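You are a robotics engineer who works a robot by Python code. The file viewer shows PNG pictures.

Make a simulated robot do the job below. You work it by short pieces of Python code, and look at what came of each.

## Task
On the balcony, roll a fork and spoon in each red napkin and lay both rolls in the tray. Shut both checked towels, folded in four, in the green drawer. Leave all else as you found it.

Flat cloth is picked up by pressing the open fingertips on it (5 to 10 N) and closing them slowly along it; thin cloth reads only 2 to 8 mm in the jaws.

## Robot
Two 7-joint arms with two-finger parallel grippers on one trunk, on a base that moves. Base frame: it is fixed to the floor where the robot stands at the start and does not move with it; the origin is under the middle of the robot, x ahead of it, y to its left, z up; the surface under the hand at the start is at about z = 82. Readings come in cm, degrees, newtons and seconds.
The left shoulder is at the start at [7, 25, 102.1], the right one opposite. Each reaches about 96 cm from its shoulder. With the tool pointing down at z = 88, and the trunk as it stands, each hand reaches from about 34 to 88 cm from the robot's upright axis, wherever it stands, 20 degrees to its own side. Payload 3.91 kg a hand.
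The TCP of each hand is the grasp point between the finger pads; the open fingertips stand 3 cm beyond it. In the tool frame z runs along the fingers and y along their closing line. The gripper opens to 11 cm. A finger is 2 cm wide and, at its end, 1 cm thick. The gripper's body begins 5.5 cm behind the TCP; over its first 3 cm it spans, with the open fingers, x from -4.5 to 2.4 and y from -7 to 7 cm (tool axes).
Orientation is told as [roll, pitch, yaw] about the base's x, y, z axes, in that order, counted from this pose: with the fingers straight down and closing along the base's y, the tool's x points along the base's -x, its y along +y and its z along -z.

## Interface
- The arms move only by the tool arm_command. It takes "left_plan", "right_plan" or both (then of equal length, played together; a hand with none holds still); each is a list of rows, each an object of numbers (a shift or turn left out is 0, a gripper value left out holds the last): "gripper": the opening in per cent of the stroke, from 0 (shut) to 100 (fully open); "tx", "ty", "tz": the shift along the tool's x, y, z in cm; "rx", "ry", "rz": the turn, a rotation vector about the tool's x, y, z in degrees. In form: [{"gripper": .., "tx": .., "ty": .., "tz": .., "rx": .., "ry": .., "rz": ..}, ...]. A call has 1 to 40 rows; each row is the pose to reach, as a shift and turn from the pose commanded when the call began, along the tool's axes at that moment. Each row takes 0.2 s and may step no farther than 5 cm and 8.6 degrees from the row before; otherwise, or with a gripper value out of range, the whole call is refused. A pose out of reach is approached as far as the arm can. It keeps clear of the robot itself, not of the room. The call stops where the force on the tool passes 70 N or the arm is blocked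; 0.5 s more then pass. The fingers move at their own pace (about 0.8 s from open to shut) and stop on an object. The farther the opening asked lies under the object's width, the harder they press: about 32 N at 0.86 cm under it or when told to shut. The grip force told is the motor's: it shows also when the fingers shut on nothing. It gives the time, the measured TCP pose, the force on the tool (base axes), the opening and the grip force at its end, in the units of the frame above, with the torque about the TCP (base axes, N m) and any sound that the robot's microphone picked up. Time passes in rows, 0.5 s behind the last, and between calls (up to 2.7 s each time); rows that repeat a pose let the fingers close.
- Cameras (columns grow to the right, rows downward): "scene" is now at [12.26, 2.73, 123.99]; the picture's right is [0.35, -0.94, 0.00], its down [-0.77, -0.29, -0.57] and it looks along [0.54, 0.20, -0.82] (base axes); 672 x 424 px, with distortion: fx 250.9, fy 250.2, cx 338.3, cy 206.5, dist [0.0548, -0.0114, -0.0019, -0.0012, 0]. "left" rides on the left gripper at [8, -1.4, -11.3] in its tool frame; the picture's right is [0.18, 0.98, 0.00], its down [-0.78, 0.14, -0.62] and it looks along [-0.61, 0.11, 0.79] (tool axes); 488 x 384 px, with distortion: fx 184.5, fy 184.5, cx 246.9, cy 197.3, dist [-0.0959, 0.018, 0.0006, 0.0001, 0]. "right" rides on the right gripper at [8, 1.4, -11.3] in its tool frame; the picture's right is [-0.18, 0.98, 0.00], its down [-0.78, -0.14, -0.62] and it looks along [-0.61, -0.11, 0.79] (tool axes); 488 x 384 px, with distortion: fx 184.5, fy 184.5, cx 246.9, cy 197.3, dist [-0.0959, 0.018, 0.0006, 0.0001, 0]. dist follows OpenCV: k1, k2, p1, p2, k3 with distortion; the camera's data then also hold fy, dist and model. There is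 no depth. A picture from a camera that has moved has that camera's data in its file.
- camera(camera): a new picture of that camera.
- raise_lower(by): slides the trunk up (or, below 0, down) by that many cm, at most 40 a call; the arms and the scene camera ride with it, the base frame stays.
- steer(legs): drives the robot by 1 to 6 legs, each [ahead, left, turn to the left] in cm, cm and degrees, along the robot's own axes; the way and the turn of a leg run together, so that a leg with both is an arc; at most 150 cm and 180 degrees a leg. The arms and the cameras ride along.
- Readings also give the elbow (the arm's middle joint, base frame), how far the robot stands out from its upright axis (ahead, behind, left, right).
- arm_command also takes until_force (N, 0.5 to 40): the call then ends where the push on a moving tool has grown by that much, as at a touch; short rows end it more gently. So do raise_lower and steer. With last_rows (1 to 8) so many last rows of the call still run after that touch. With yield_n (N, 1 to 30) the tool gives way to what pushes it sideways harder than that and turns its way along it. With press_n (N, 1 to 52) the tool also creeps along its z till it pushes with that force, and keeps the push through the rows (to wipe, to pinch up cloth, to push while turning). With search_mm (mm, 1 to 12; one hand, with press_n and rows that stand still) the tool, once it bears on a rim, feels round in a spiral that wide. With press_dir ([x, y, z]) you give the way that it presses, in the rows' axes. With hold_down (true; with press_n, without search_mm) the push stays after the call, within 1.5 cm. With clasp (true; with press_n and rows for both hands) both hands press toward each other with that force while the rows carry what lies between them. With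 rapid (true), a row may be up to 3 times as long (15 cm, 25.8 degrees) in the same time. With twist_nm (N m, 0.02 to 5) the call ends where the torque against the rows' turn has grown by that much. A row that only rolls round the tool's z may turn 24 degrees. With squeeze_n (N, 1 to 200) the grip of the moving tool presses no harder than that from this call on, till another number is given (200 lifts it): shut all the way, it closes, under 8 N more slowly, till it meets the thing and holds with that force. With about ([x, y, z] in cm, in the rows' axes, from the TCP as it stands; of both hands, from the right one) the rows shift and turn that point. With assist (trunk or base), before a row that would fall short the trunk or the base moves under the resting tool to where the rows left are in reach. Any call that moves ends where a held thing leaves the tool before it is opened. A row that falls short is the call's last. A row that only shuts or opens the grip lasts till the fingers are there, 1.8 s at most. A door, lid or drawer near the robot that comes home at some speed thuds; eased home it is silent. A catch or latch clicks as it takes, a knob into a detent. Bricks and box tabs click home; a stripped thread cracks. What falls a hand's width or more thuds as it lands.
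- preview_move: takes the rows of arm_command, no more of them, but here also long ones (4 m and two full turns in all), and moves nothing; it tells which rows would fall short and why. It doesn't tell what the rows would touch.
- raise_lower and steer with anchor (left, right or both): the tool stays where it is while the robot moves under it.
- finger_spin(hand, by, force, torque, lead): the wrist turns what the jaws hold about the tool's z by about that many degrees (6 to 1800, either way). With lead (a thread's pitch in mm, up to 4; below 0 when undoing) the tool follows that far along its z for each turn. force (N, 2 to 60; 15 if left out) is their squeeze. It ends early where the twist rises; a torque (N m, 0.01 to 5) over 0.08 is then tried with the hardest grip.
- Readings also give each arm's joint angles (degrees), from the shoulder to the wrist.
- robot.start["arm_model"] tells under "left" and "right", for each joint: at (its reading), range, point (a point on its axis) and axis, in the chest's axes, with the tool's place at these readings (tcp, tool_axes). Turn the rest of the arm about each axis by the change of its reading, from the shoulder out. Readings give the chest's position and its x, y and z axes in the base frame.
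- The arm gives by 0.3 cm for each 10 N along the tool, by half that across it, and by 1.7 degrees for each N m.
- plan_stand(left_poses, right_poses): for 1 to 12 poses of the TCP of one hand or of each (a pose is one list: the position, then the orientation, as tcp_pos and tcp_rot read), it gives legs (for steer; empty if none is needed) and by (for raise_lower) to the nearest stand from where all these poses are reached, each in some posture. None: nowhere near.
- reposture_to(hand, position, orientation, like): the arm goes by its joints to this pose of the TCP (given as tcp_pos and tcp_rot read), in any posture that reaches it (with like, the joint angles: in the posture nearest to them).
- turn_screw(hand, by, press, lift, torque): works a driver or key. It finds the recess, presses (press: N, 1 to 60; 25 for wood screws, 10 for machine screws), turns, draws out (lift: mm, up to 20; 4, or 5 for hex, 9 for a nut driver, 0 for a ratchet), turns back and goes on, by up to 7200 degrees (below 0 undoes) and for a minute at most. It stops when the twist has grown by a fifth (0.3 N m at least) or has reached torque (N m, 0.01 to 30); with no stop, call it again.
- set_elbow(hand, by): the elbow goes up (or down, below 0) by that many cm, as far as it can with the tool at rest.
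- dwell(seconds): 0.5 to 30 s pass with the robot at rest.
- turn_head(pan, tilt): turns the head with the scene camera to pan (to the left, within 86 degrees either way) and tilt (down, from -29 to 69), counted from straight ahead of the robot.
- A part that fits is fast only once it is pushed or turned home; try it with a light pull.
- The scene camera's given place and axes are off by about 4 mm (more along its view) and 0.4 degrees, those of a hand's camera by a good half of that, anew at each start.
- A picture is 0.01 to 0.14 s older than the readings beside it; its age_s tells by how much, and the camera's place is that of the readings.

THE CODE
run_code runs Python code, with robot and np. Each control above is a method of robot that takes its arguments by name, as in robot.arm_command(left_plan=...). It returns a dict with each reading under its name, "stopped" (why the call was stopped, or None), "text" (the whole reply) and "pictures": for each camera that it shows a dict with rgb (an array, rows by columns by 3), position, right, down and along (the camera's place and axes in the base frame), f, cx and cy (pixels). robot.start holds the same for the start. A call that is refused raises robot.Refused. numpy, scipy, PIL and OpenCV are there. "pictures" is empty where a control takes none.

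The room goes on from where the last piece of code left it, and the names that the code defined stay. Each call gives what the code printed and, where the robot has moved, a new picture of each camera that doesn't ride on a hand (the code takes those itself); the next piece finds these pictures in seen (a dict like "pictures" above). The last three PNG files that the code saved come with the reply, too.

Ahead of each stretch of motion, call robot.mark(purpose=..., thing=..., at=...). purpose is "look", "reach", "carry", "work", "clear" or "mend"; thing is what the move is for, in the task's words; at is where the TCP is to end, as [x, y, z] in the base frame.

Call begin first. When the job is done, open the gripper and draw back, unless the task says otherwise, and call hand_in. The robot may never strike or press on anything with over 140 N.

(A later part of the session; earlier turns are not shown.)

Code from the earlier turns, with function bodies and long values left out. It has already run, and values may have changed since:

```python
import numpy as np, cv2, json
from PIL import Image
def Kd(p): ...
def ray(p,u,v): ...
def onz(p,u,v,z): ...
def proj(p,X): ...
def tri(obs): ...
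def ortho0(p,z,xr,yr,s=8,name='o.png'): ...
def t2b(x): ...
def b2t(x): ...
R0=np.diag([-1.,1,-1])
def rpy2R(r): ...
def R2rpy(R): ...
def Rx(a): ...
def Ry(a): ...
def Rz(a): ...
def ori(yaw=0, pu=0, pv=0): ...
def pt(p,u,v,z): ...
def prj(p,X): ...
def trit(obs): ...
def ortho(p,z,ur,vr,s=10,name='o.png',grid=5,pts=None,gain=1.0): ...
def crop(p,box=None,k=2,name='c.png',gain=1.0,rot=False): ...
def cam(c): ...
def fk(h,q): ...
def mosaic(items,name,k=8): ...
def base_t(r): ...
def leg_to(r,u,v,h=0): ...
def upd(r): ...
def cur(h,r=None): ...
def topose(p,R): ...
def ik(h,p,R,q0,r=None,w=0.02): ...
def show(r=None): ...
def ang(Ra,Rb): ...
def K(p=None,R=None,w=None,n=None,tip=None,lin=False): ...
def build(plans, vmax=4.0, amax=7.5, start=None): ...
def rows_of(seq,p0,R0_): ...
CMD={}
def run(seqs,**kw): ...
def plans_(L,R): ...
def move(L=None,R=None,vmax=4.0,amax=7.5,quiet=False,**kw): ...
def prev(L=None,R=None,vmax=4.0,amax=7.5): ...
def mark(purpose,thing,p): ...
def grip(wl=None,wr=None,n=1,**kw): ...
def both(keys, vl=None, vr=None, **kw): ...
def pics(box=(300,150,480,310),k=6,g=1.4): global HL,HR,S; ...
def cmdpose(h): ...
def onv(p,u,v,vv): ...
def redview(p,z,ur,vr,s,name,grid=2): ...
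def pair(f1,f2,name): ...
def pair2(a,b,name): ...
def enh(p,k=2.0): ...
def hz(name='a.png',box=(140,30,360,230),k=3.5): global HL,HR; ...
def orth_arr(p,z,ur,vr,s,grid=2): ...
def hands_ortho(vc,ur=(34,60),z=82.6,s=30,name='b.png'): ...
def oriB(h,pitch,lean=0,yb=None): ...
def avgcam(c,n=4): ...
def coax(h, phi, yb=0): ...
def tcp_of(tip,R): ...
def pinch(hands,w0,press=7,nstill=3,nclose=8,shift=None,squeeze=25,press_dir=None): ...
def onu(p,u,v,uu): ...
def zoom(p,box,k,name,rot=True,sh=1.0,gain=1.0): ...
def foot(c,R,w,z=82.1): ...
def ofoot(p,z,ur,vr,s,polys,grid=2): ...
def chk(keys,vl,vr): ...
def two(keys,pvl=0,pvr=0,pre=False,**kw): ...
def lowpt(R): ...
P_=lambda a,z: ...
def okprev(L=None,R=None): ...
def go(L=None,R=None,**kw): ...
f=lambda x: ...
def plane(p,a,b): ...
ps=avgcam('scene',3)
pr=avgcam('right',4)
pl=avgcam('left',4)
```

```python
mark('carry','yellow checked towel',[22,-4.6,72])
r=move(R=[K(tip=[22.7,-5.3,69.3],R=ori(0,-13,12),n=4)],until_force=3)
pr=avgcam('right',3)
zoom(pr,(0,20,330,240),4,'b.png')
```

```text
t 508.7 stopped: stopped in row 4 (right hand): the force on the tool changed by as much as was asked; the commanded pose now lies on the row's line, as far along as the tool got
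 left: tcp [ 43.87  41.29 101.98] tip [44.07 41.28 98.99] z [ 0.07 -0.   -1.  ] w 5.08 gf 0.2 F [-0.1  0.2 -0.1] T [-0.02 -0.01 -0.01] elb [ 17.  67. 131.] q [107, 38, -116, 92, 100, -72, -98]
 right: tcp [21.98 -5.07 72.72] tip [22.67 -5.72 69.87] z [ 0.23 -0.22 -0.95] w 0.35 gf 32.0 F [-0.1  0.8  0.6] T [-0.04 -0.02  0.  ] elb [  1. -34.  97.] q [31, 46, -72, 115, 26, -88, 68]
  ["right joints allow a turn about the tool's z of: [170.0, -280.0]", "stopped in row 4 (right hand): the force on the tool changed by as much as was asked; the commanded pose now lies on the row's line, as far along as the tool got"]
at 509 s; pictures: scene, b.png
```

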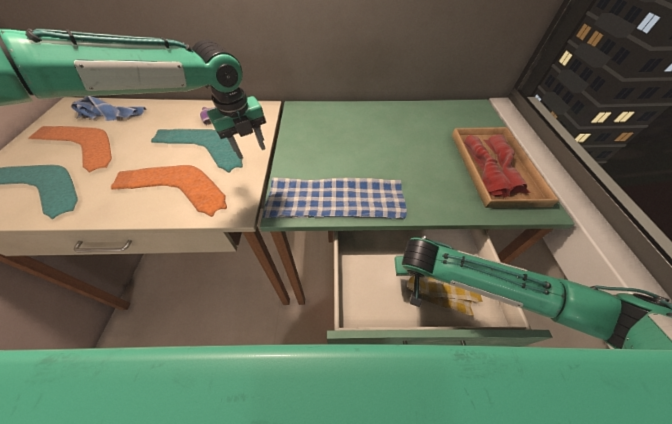

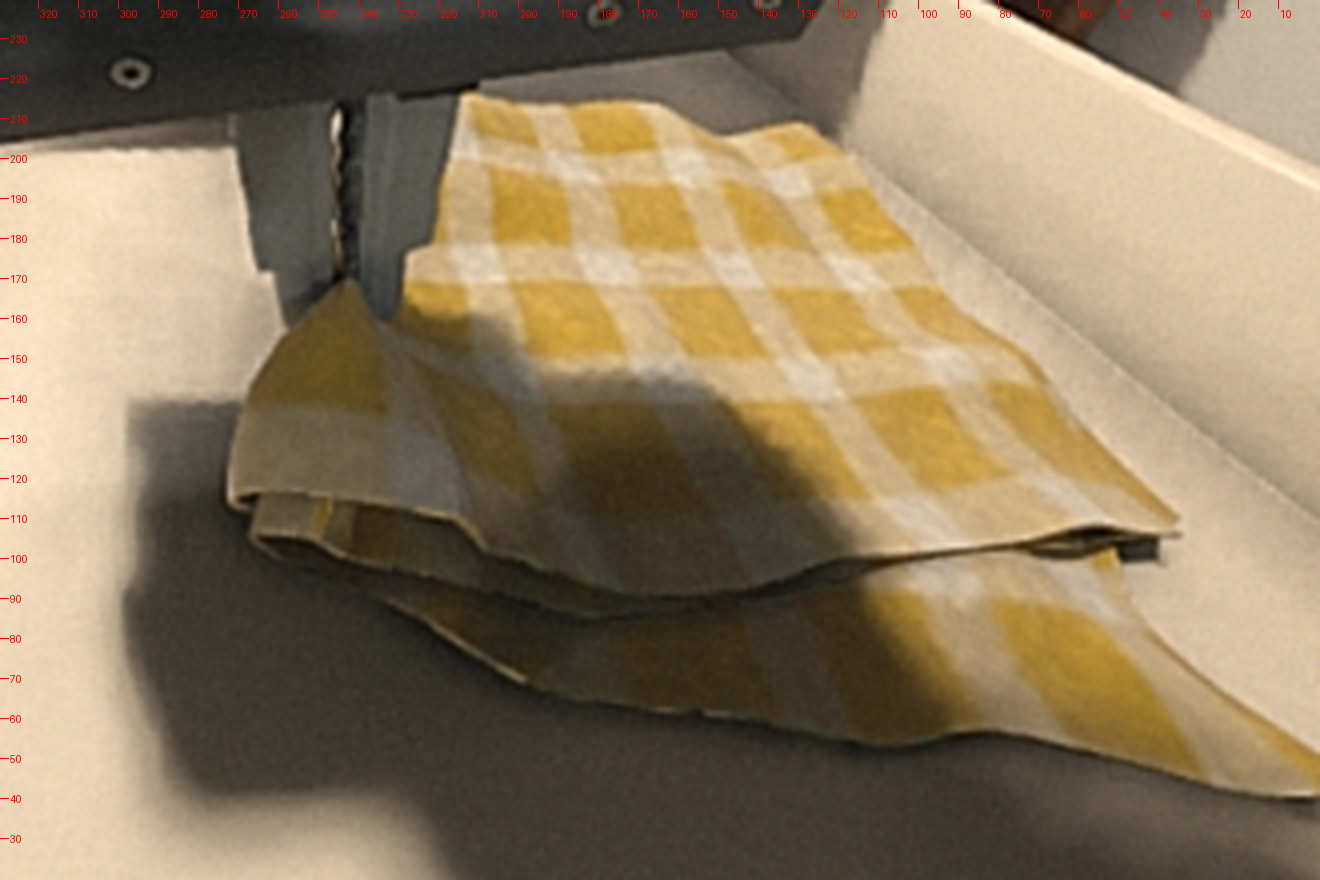

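```python
CMD.clear()
mark('clear','yellow checked towel',[20,-7,84])
r=go(R=[K(tip=[22.7,-5.4,70.4],R=ori(0,-13,12),w=2.6,n=4),K(tip=[22.3,-4.4,73.5],R=ori(0,-12,9),w=3.6,n=2),K(tip=[20,-8,82],R=ori(0,-5,0),w=4,n=4)],squeeze_n=200)
ps=avgcam('scene',3); pr=avgcam('right',4)
a=ortho(pr,70,(5,35),(-30,2),s=26,name='a.png',grid=5)
Image.fromarray(pr['rgb'][::-1,::-1]).resize((976,768),Image.LANCZOS).save('b.png')
zoom(ps,(360,220,540,340),6,'c.png',rot=False)
```

```text
10 rows: every row is in reach
t 511.1 stopped: None
 left: tcp [ 43.86  41.26 102.01] tip [44.06 41.26 99.02] z [ 0.07 -0.   -1.  ] w 5.08 gf 0.0 F [-0.1  0.1 -0.2] T [ 0.01 -0.01  0.  ] elb [ 17.  67. 131.] q [107, 38, -116, 92, 100, -72, -98]
 right: tcp [19.77 -8.1  84.97] tip [20.03 -8.08 81.98] z [ 0.09  0.01 -1.  ] w 3.95 gf 0.1 F [ 0.3  0.2 -0.2] T [-0.02  0.02  0.  ] elb [ -1. -40. 105.] q [35, 60, -60, 129, 54, -88, 62]
  ["right joints allow a turn about the tool's z of: [140.0, -240.0]"]
at 511 s; pictures: scene, a.png, b.png, c.png
```

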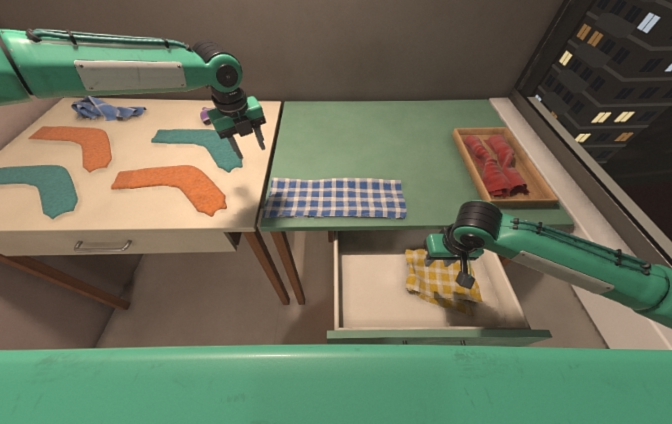

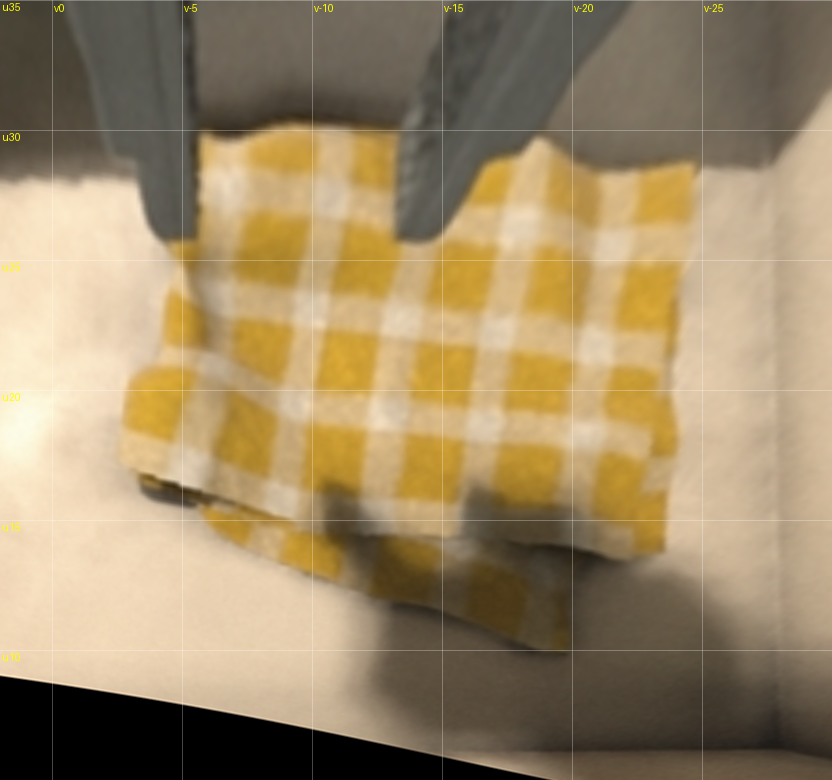

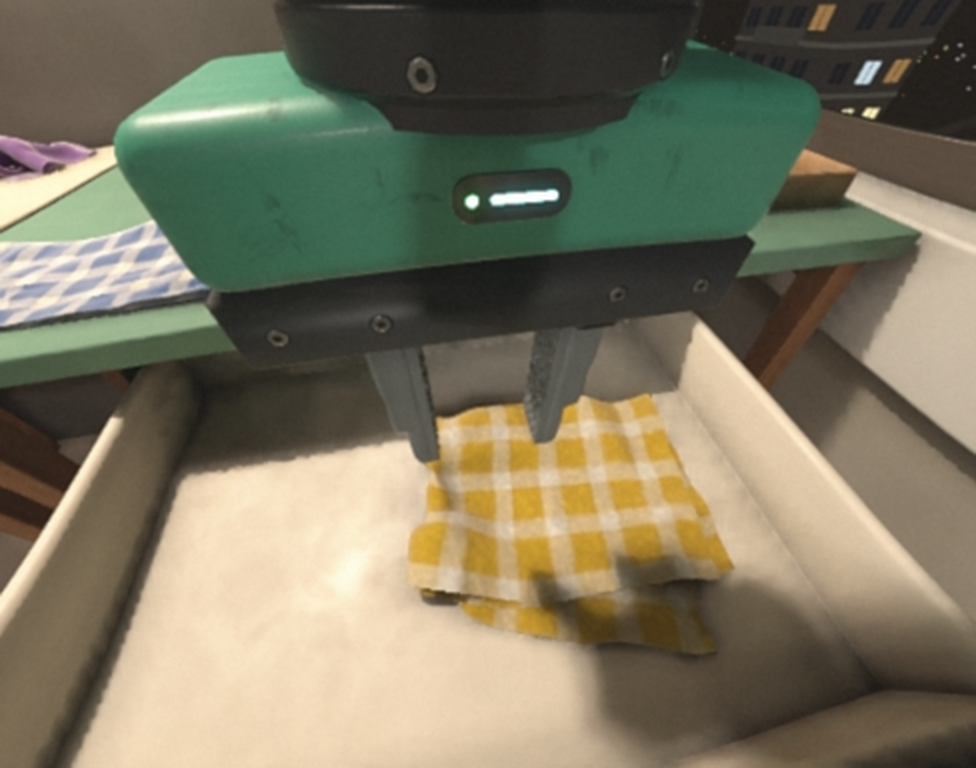

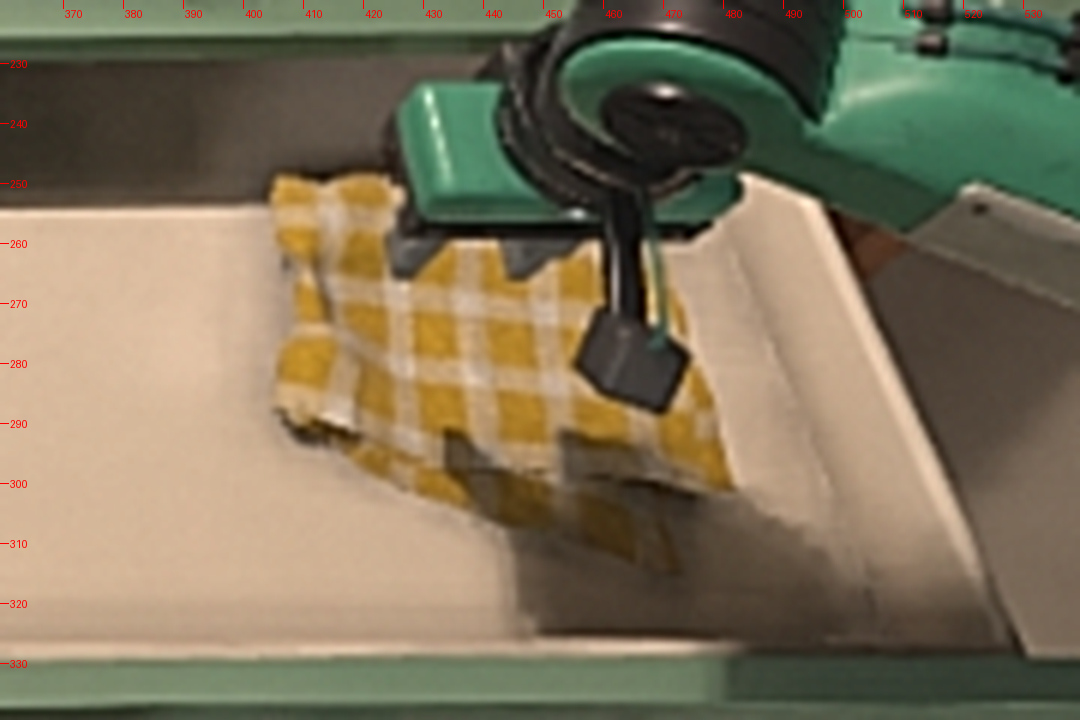

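```python
zoom(pr,(0,0,300,260),4,'a.png',gain=0.7)
a=ortho(pr,69.9,(7,24),(-30,-12),s=50,name='b.png',grid=1,gain=1.0)
f=lambda x,y:(488-x/2-.5,384-y/2-.5)
print('floor/right wall',[pt(pr,*f(*q),69.35).round(1) for q in[(678,392),(790,570),(870,685)]])
print('floor/left wall',[pt(pr,*f(*q),69.35).round(1) for q in[(180,476),(115,660),(75,760)]])
for vv in(-28,-28.5):
    print(vv,[onv(pr,*f(*q),vv) for q in[(692,315),(800,440),(950,635)]])
print(b2t(pr['position']),b2t(ps['position']))
```

```text
floor/right wall [array([ 28.8, -28.1,  69.4]), array([ 12.8, -27.7,  69.4]), array([  6.4, -28. ,  69.4])]
floor/left wall [array([28.2, 16. , 69.4]), array([15.5, 15.9, 69.4]), array([11.4, 15.7, 69.4])]
-28 [array([ 31.3, -28. ,  76.5]), array([ 18.7, -28. ,  76.5]), array([  8.2, -28. ,  75.8])]
-28.5 [array([ 31.8, -28.5,  76. ]), array([ 18.8, -28.5,  76.1]), array([  8.2, -28.5,  75.3])]
[10.90539031 -6.69368824 95.53      ] [ -8.26353018  18.66298124 144.34      ]
at 511 s; pictures: a.png, b.png
```

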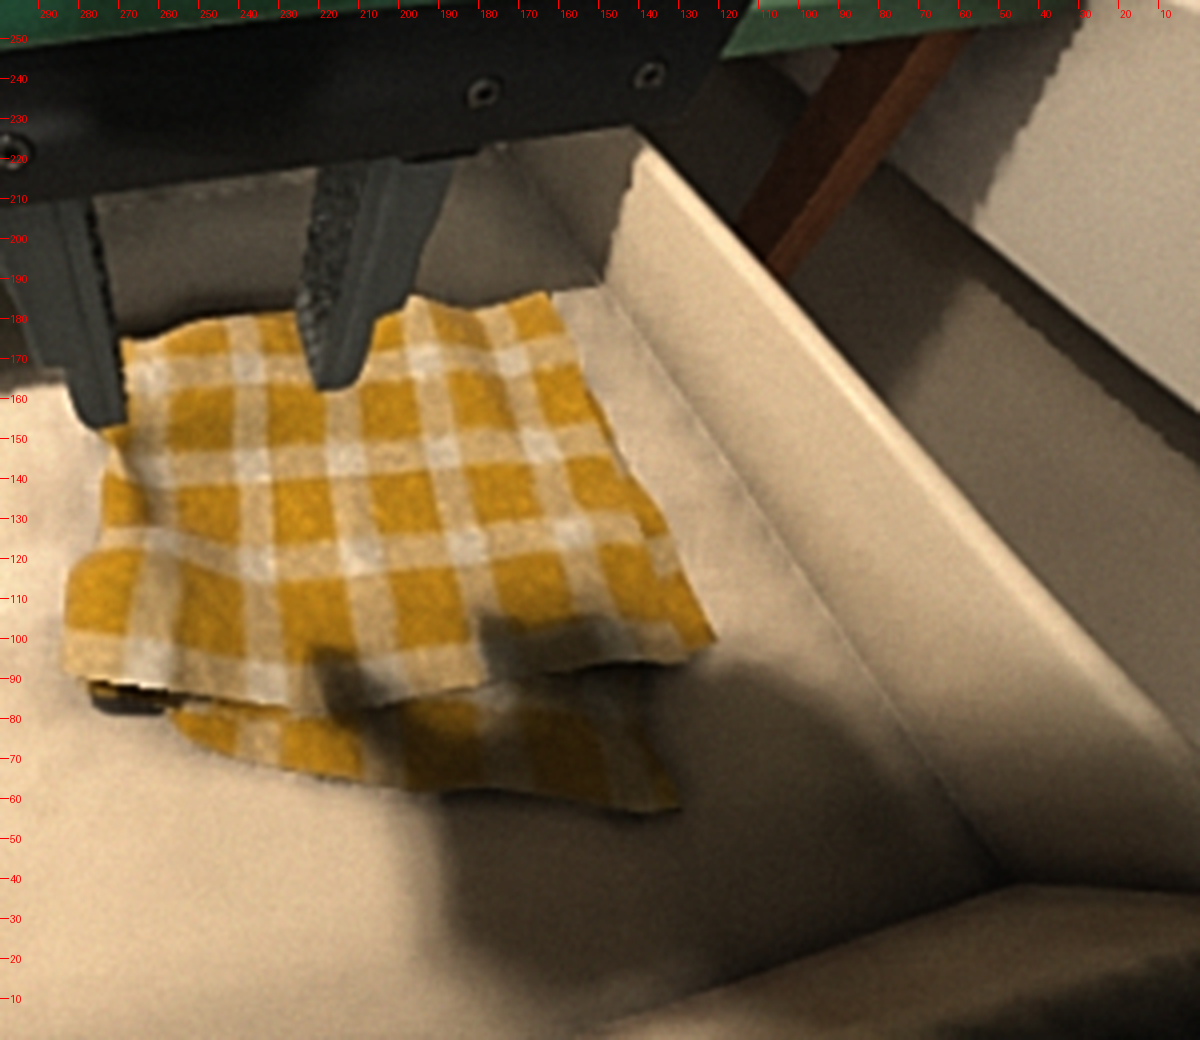

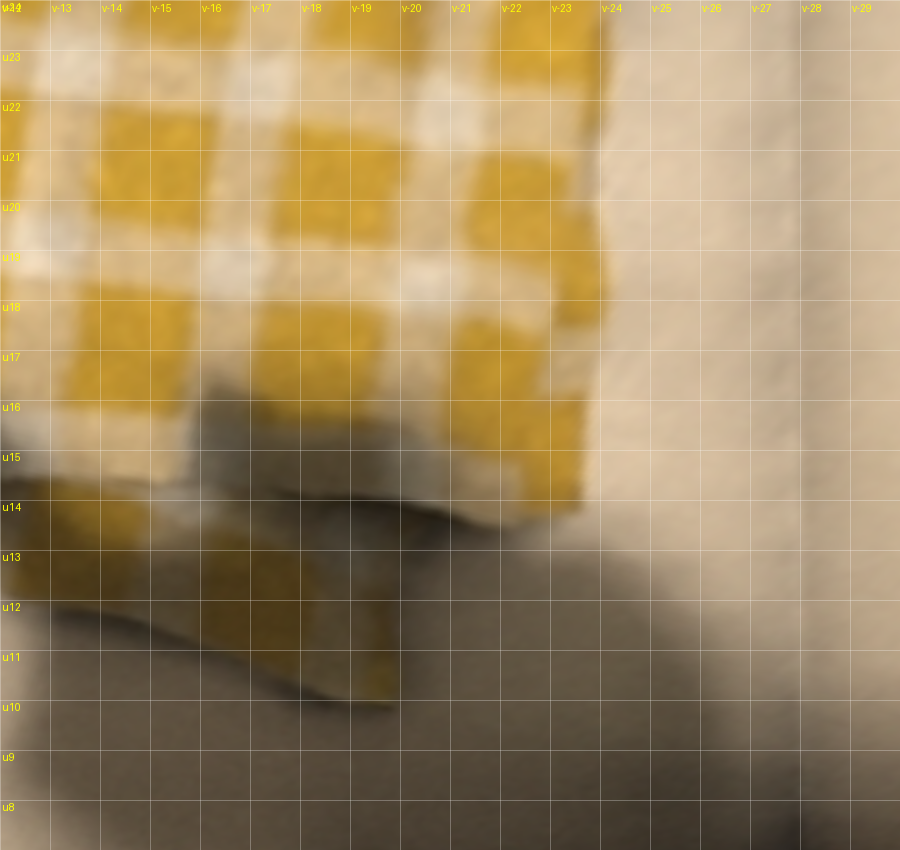

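```python
CMD.clear()
mark('mend','yellow checked towel',[12.2,-21.6,73])
Rw=ori(0,2,0)
r=go(R=[K(tip=[16.8,-20,74.5],R=Rw,w=0.3,n=4),K(tip=[16.1,-21.8,70.5],R=Rw,w=0,n=4)],squeeze_n=10)
pr=avgcam('right',3)
a=ortho(pr,69.9,(7,24),(-30,-12),s=45,name='b.png',grid=1,gain=1.3)
zoom(pr,(120,40,420,240),4,'a.png',gain=1.2)
```

```text
8 rows: every row is in reach
t 513.1 stopped: None
 left: tcp [ 43.86  41.24 102.01] tip [44.06 41.23 99.02] z [ 0.07 -0.   -1.  ] w 5.08 gf 0.1 F [-0.2  0.3 -0.1] T [-0.03 -0.02 -0.01] elb [ 17.  67. 131.] q [107, 38, -116, 92, 100, -72, -98]
 right: tcp [ 16.16 -21.87  73.5 ] tip [ 16.06 -21.87  70.5 ] z [-0.03 -0.   -1.  ] w 0.84 gf 0.1 F [-0.3  0.3  0.2] T [-0.05 -0.03  0.  ] elb [ -8. -44. 110.] q [23, 72, -62, 114, 58, -66, 44]
  ["right joints allow a turn about the tool's z of: [130.0, -220.0]"]
at 513 s; pictures: scene, b.png, a.png
```

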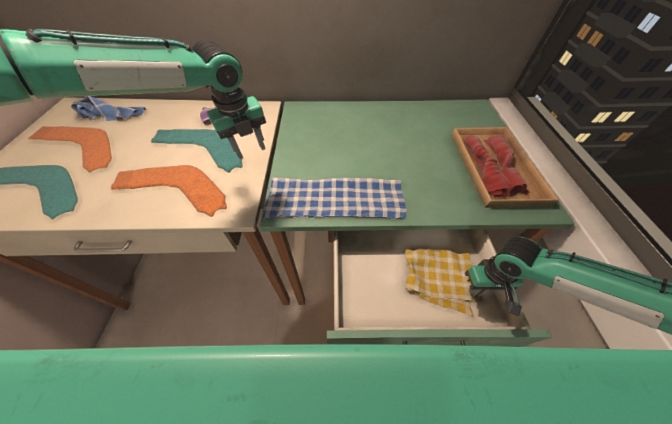

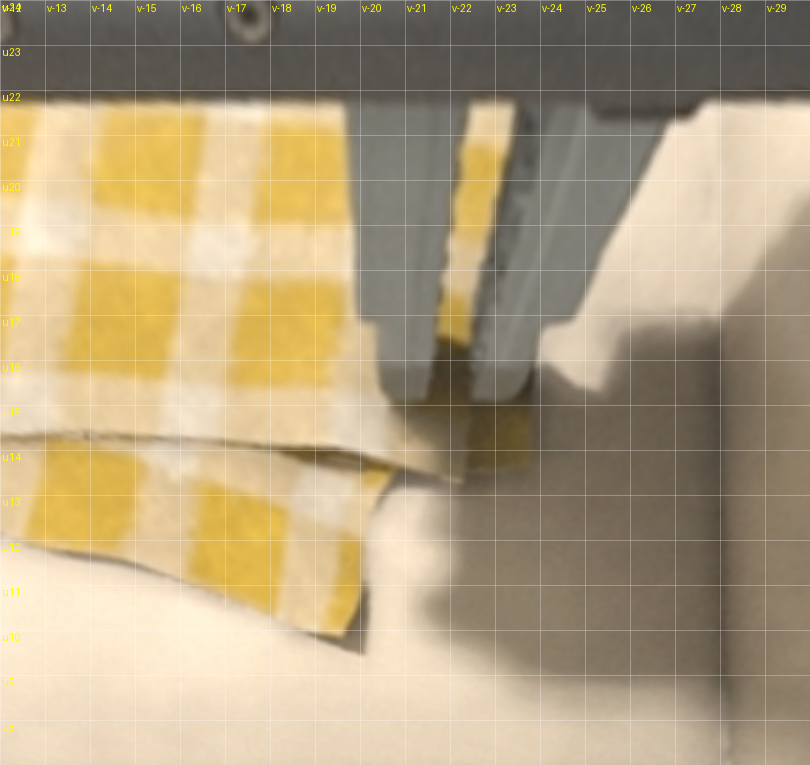

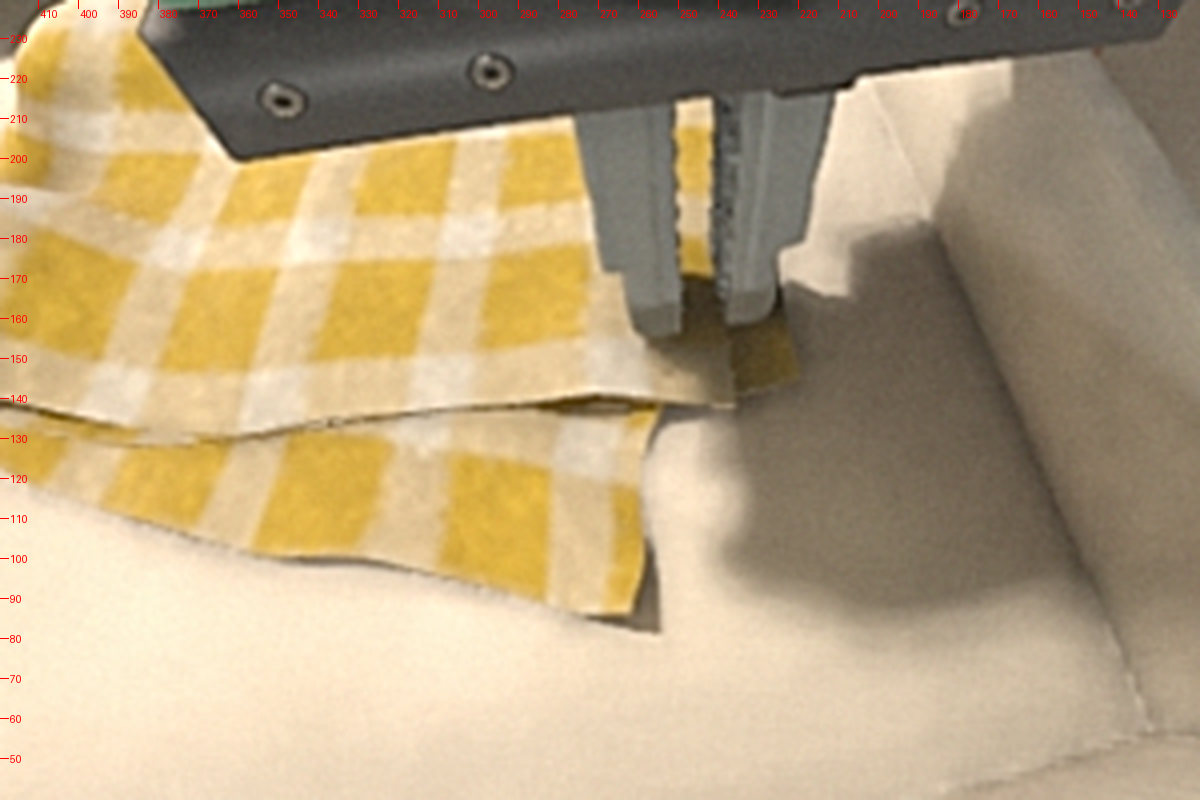

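```python
p,R=cur('right')
t0=np.array([14.5,-22.7,70.3]); t1=np.array([11.0,-21.8,70.3])
tc=p+3*R[:,2]
seq=[(tc+(t0-tc)*k-3*Rw[:,2]+np.array([0,0,h]),Rw,0.0) for k,h in((.4,.25),(.8,.25),(1,0))]
r=run({'right':seq},squeeze_n=10); show(r)
p,R=cur('right')
seq=[(p,R,None)]*3+[(p+(t1-t0)*k,R,None) for k in np.linspace(0,1,8)[1:]]
r=run({'right':seq},press_n=4); show(r); CMD.clear()
pr=avgcam('right',3); ps=avgcam('scene',3)
a=ortho(pr,69.9,(5,24),(-30,0),s=35,name='b.png',grid=5,gain=1.2)
zoom(ps,(380,230,540,340),6,'c.png',rot=False)
```

```text
t 514.2 stopped: None
 left: tcp [ 43.86  41.24 102.01] tip [44.06 41.23 99.02] z [ 0.07 -0.   -1.  ] w 5.08 gf 0.1 F [ 0.1  0.3 -0.1] T [-0.02  0.01 -0.01] elb [ 17.  67. 131.] q [107, 38, -116, 92, 100, -72, -98]
 right: tcp [ 14.61 -22.69  73.35] tip [ 14.5  -22.68  70.35] z [-0.04  0.   -1.  ] w 0.1 gf 0.0 F [0.2 0.2 0.1] T [-0.04  0.03  0.  ] elb [ -9. -44. 111.] q [21, 74, -62, 115, 57, -64, 44]
  ["right joints allow a turn about the tool's z of: [130.0, -220.0]"]
t 516.7 stopped: None
 left: tcp [ 43.85  41.27 102.01] tip [44.05 41.26 99.02] z [ 0.07 -0.   -1.  ] w 5.08 gf 0.0 F [0.  0.5 0. ] T [-0.05  0.   -0.01] elb [ 17.  67. 131.] q [107, 38, -116, 92, 100, -72, -98]
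 right: tcp [ 11.16 -21.78  72.7 ] tip [ 11.06 -21.77  69.7 ] z [-0.03  0.   -1.  ] w 0.07 gf 0.1 F [ 1.5 -0.5  4.5] T [ 0.01 -0.03 -0.02] elb [-10. -45. 111.] q [18, 76, -64, 119, 53, -61, 49]
  ["right joints allow a turn about the tool's z of: [130.0, -220.0]"]
at 517 s; pictures: scene, b.png, c.png
```

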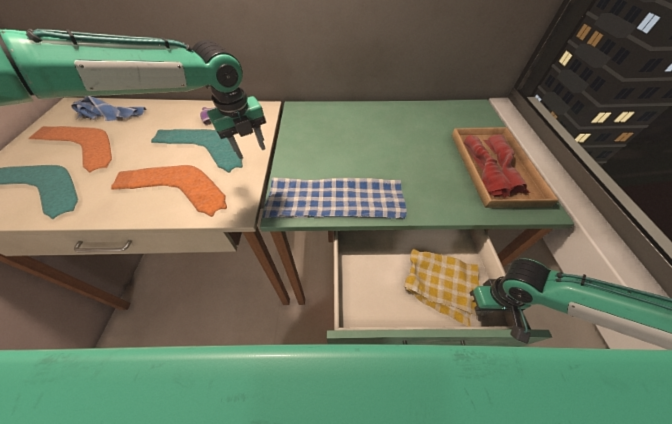

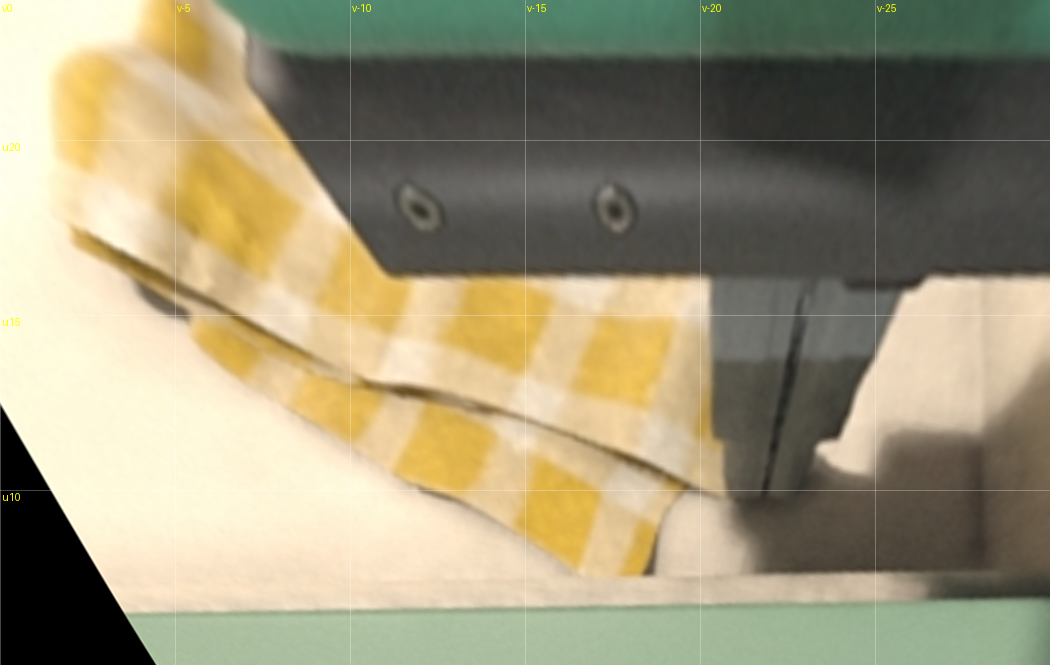

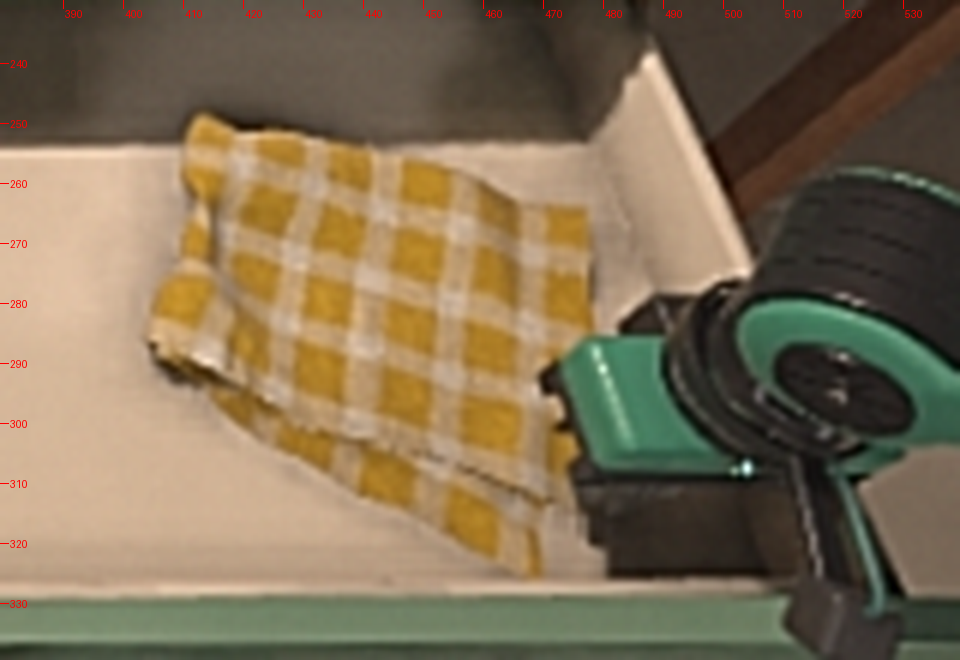

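```python
CMD.clear()
mark('clear','yellow checked towel',[17,-17,83])
r=go(R=[K(tip=[11.4,-21.6,72],R=ori(0,2,0),n=2),K(tip=[17,-17,80],R=ori(0,2,0),w=3.5,n=4)],squeeze_n=200)
pr=avgcam('right',4); ps=avgcam('scene',3)
a=ortho(pr,70,(3,33),(-30,2),s=30,name='a.png',grid=5,gain=1.1)
a=ortho(ps,70,(3,33),(-30,2),s=30,name='b.png',grid=5,gain=1.1)
Image.fromarray(pr['rgb'][::-1,::-1]).resize((976,768),Image.LANCZOS).save('c.png')
```

```text
6 rows: every row is in reach
t 518.4 stopped: None
 left: tcp [ 43.83  41.22 102.03] tip [44.03 41.21 99.04] z [ 0.07 -0.   -1.  ] w 5.08 gf 0.1 F [0.1 0.3 0.1] T [-0.01  0.02 -0.01] elb [ 17.  67. 131.] q [107, 38, -116, 92, 100, -72, -98]
 right: tcp [ 17.1  -16.98  83.03] tip [ 16.99 -16.99  80.03] z [-0.04 -0.   -1.  ] w 3.5 gf 0.0 F [ 0.3  0.2 -0.2] T [-0.01  0.05  0.  ] elb [ -7. -44. 110.] q [29, 72, -57, 125, 63, -80, 51]
  ["right joints allow a turn about the tool's z of: [120.0, -220.0]"]
at 518 s; pictures: scene, a.png, b.png, c.png
```

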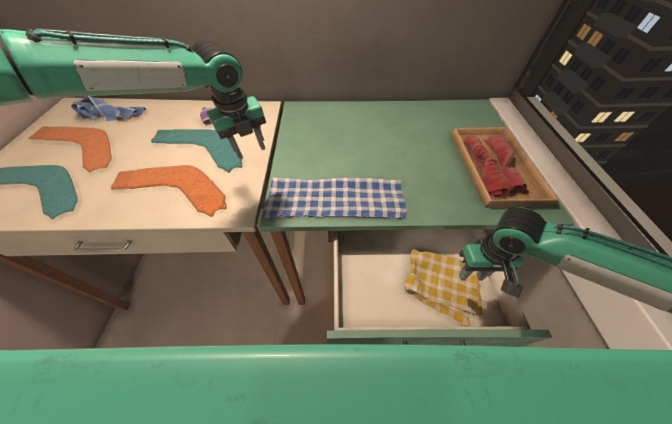

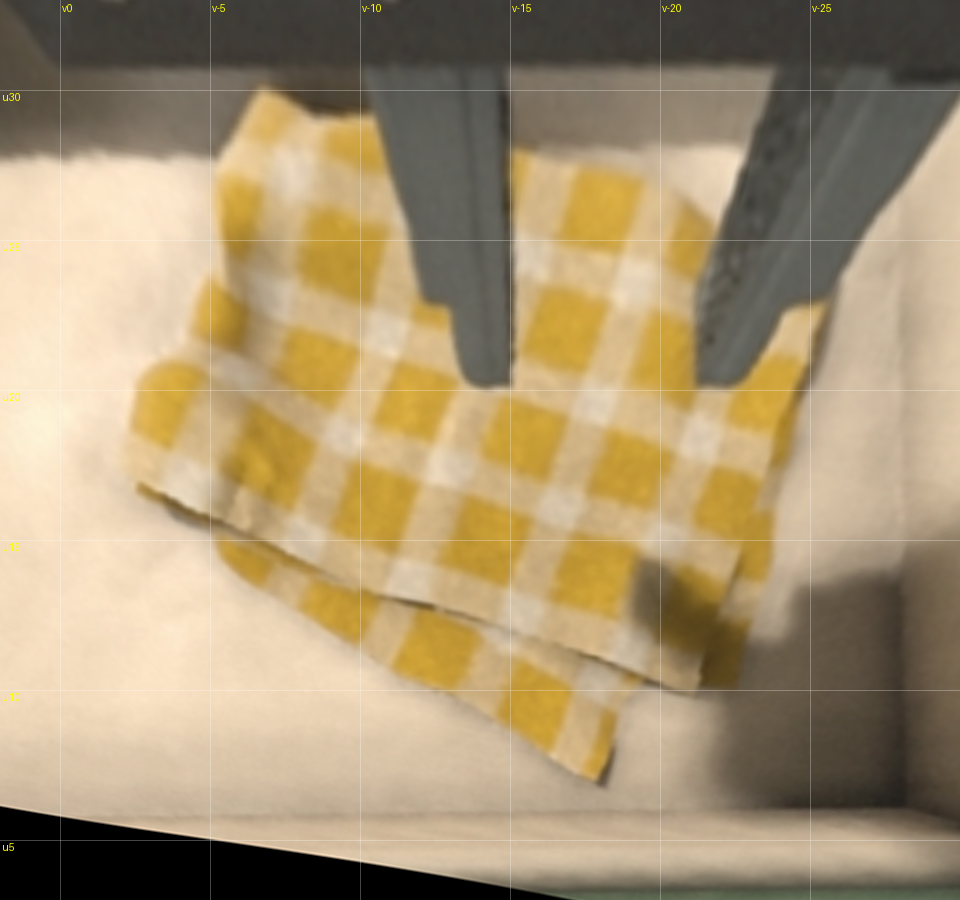

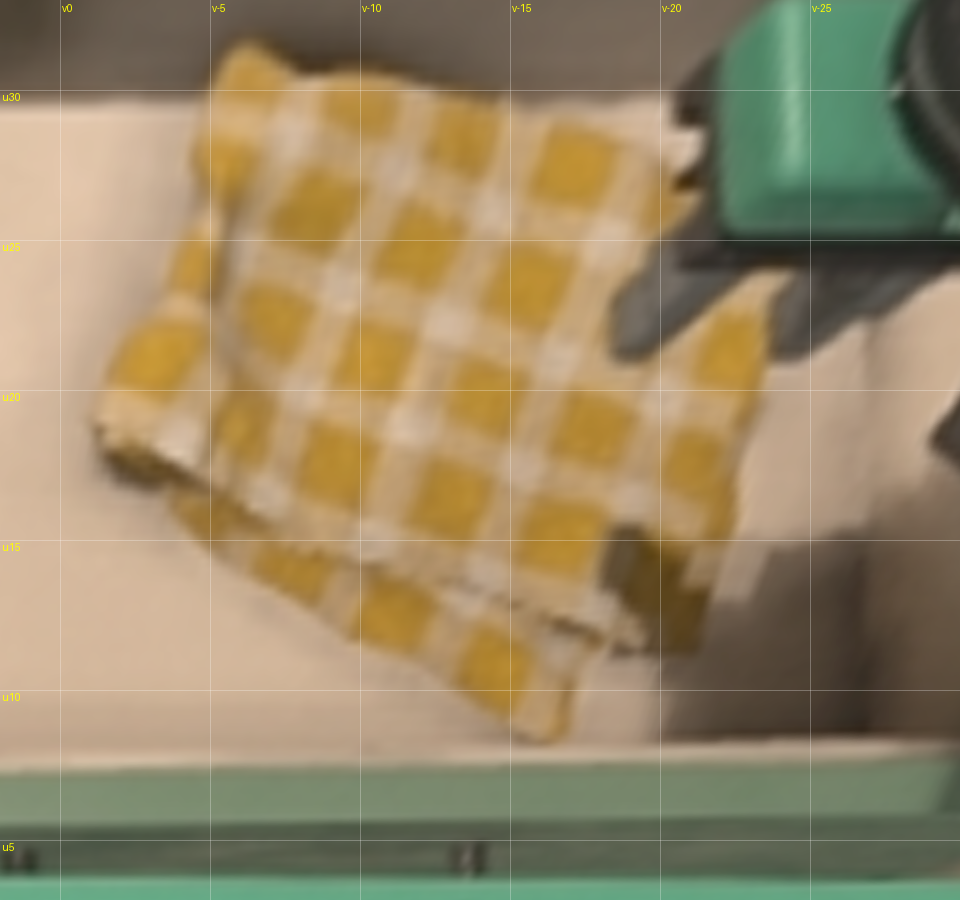

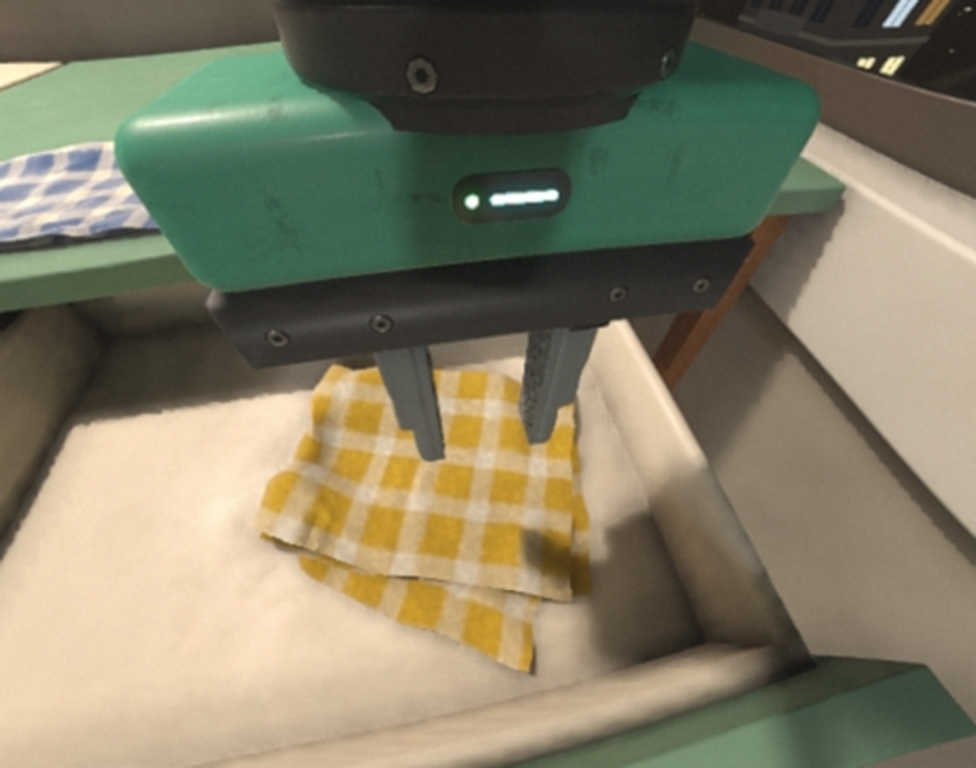

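```python
CMD.clear()
RE=Rz(34)@Ry(22)@Rx(-1.0)@R0
print(RE.round(3))
tE=np.array([9.0,-19.75,70.5])
mark('mend','yellow checked towel',tE-3*RE[:,2])
r=go(R=[K(tip=tE-5*RE[:,2]+[0.8,0,0],R=Rz(28)@Ry(19)@R0,w=4.4,n=4),K(tip=tE,R=RE,n=4)])
pr=avgcam('right',3)
a=ortho(pr,69.8,(3,18),(-28,-10),s=50,name='a.png',grid=1,gain=1.4)
zoom(pr,(130,60,380,240),4.5,'b.png',gain=1.3)
```

```text
[[-0.769 -0.565 -0.301]
 [-0.518  0.825 -0.224]
 [ 0.375 -0.016 -0.927]]
9 rows: every row is in reach
t 520.7 stopped: None
 left: tcp [ 43.87  41.25 102.01] tip [44.06 41.24 99.02] z [ 0.07 -0.   -1.  ] w 5.08 gf 0.0 F [ 0.1  0.4 -0.2] T [-0.04  0.01 -0.01] elb [ 17.  67. 131.] q [107, 38, -116, 92, 100, -72, -98]
 right: tcp [  9.85 -19.    73.18] tip [  8.94 -19.68  70.4 ] z [-0.3  -0.23 -0.93] w 4.51 gf 0.0 F [0.4 0.4 0. ] T [-0.05  0.04  0.03] elb [ -6. -42. 106.] q [26, 65, -69, 117, 56, -90, 19]
  ["right joints allow a turn about the tool's z of: [180.0, -190.0]"]
at 521 s; pictures: scene, a.png, b.png
```

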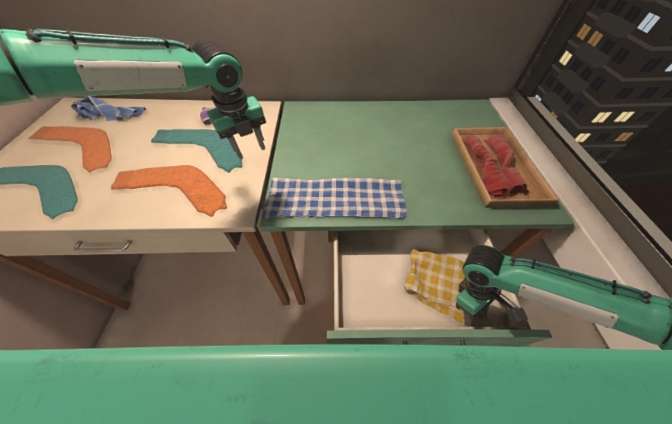

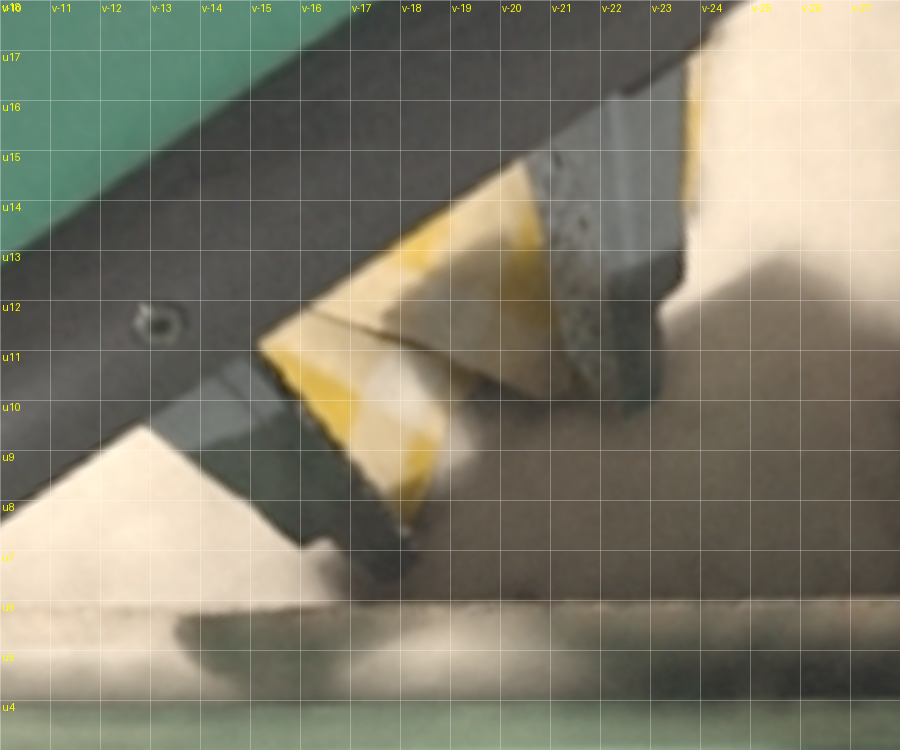

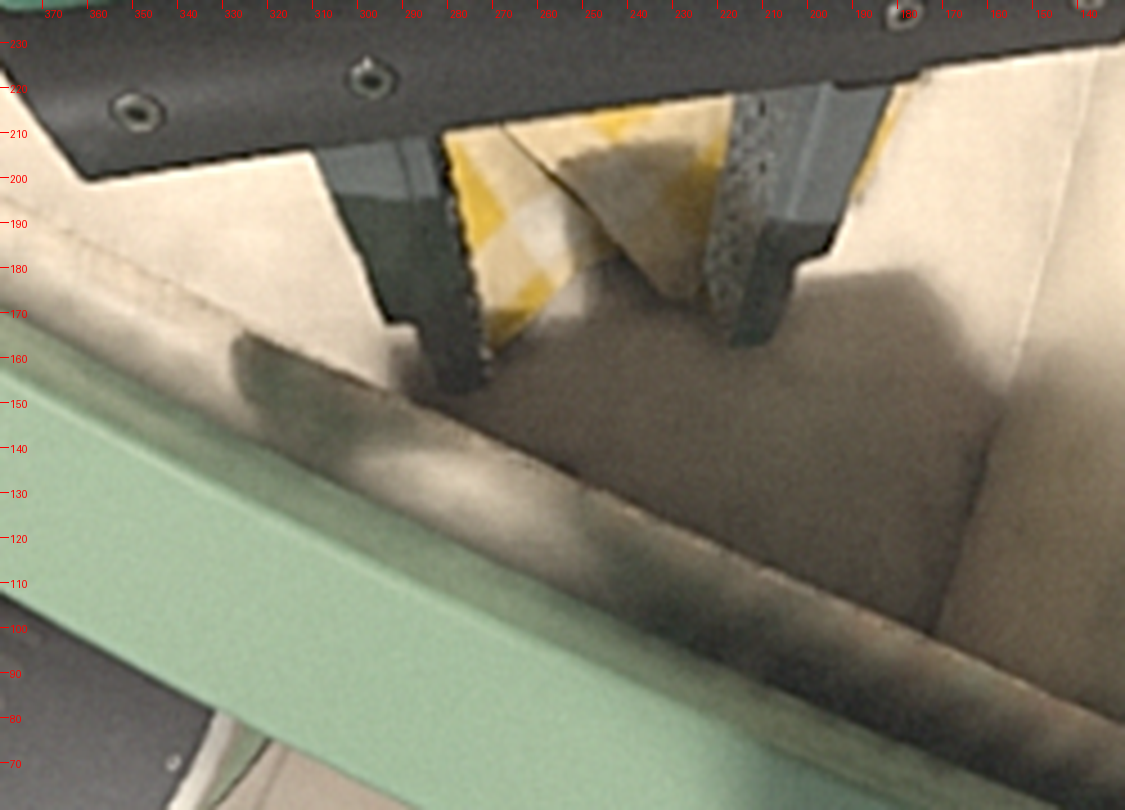

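```python
p,R=cur('right')
dn=(R.T@np.array([0,0,-1.])).tolist()
p=p+np.array([0.15,0.1,0])
d=np.array([0.7,-0.5,0])
seq=[(p,R,None)]*4+[(p+d*k,R,4.4-2.5*k) for k in np.linspace(0,1,8)[1:]]+[(p+d,R,None)]*2
r=run({'right':seq},press_n=7,press_dir=dn); show(r); CMD.clear()
pr=avgcam('right',3); ps=avgcam('scene',3)
a=ortho(pr,69.8,(3,18),(-28,-10),s=50,name='a.png',grid=1,gain=1.4)
zoom(pr,(130,60,380,240),4.5,'b.png',gain=1.3)
zoom(ps,(380,230,540,340),6,'c.png',rot=False)
```

```text
t 523.4 stopped: None
 left: tcp [ 43.86  41.28 101.99] tip [44.06 41.28 99.  ] z [ 0.07 -0.   -1.  ] w 5.08 gf 0.1 F [ 0.1  0.4 -0.1] T [-0.04  0.01 -0.01] elb [ 17.  67. 131.] q [107, 38, -116, 92, 100, -72, -98]
 right: tcp [ 10.76 -19.39  72.75] tip [  9.84 -20.06  69.97] z [-0.31 -0.22 -0.93] w 1.82 gf 0.0 F [-1.4  0.5  5.8] T [-0.12  0.06  0.  ] elb [ -5. -41. 105.] q [27, 64, -69, 115, 56, -90, 18]
  ["right joints allow a turn about the tool's z of: [180.0, -190.0]"]
at 523 s; pictures: scene, a.png, b.png, c.png
```

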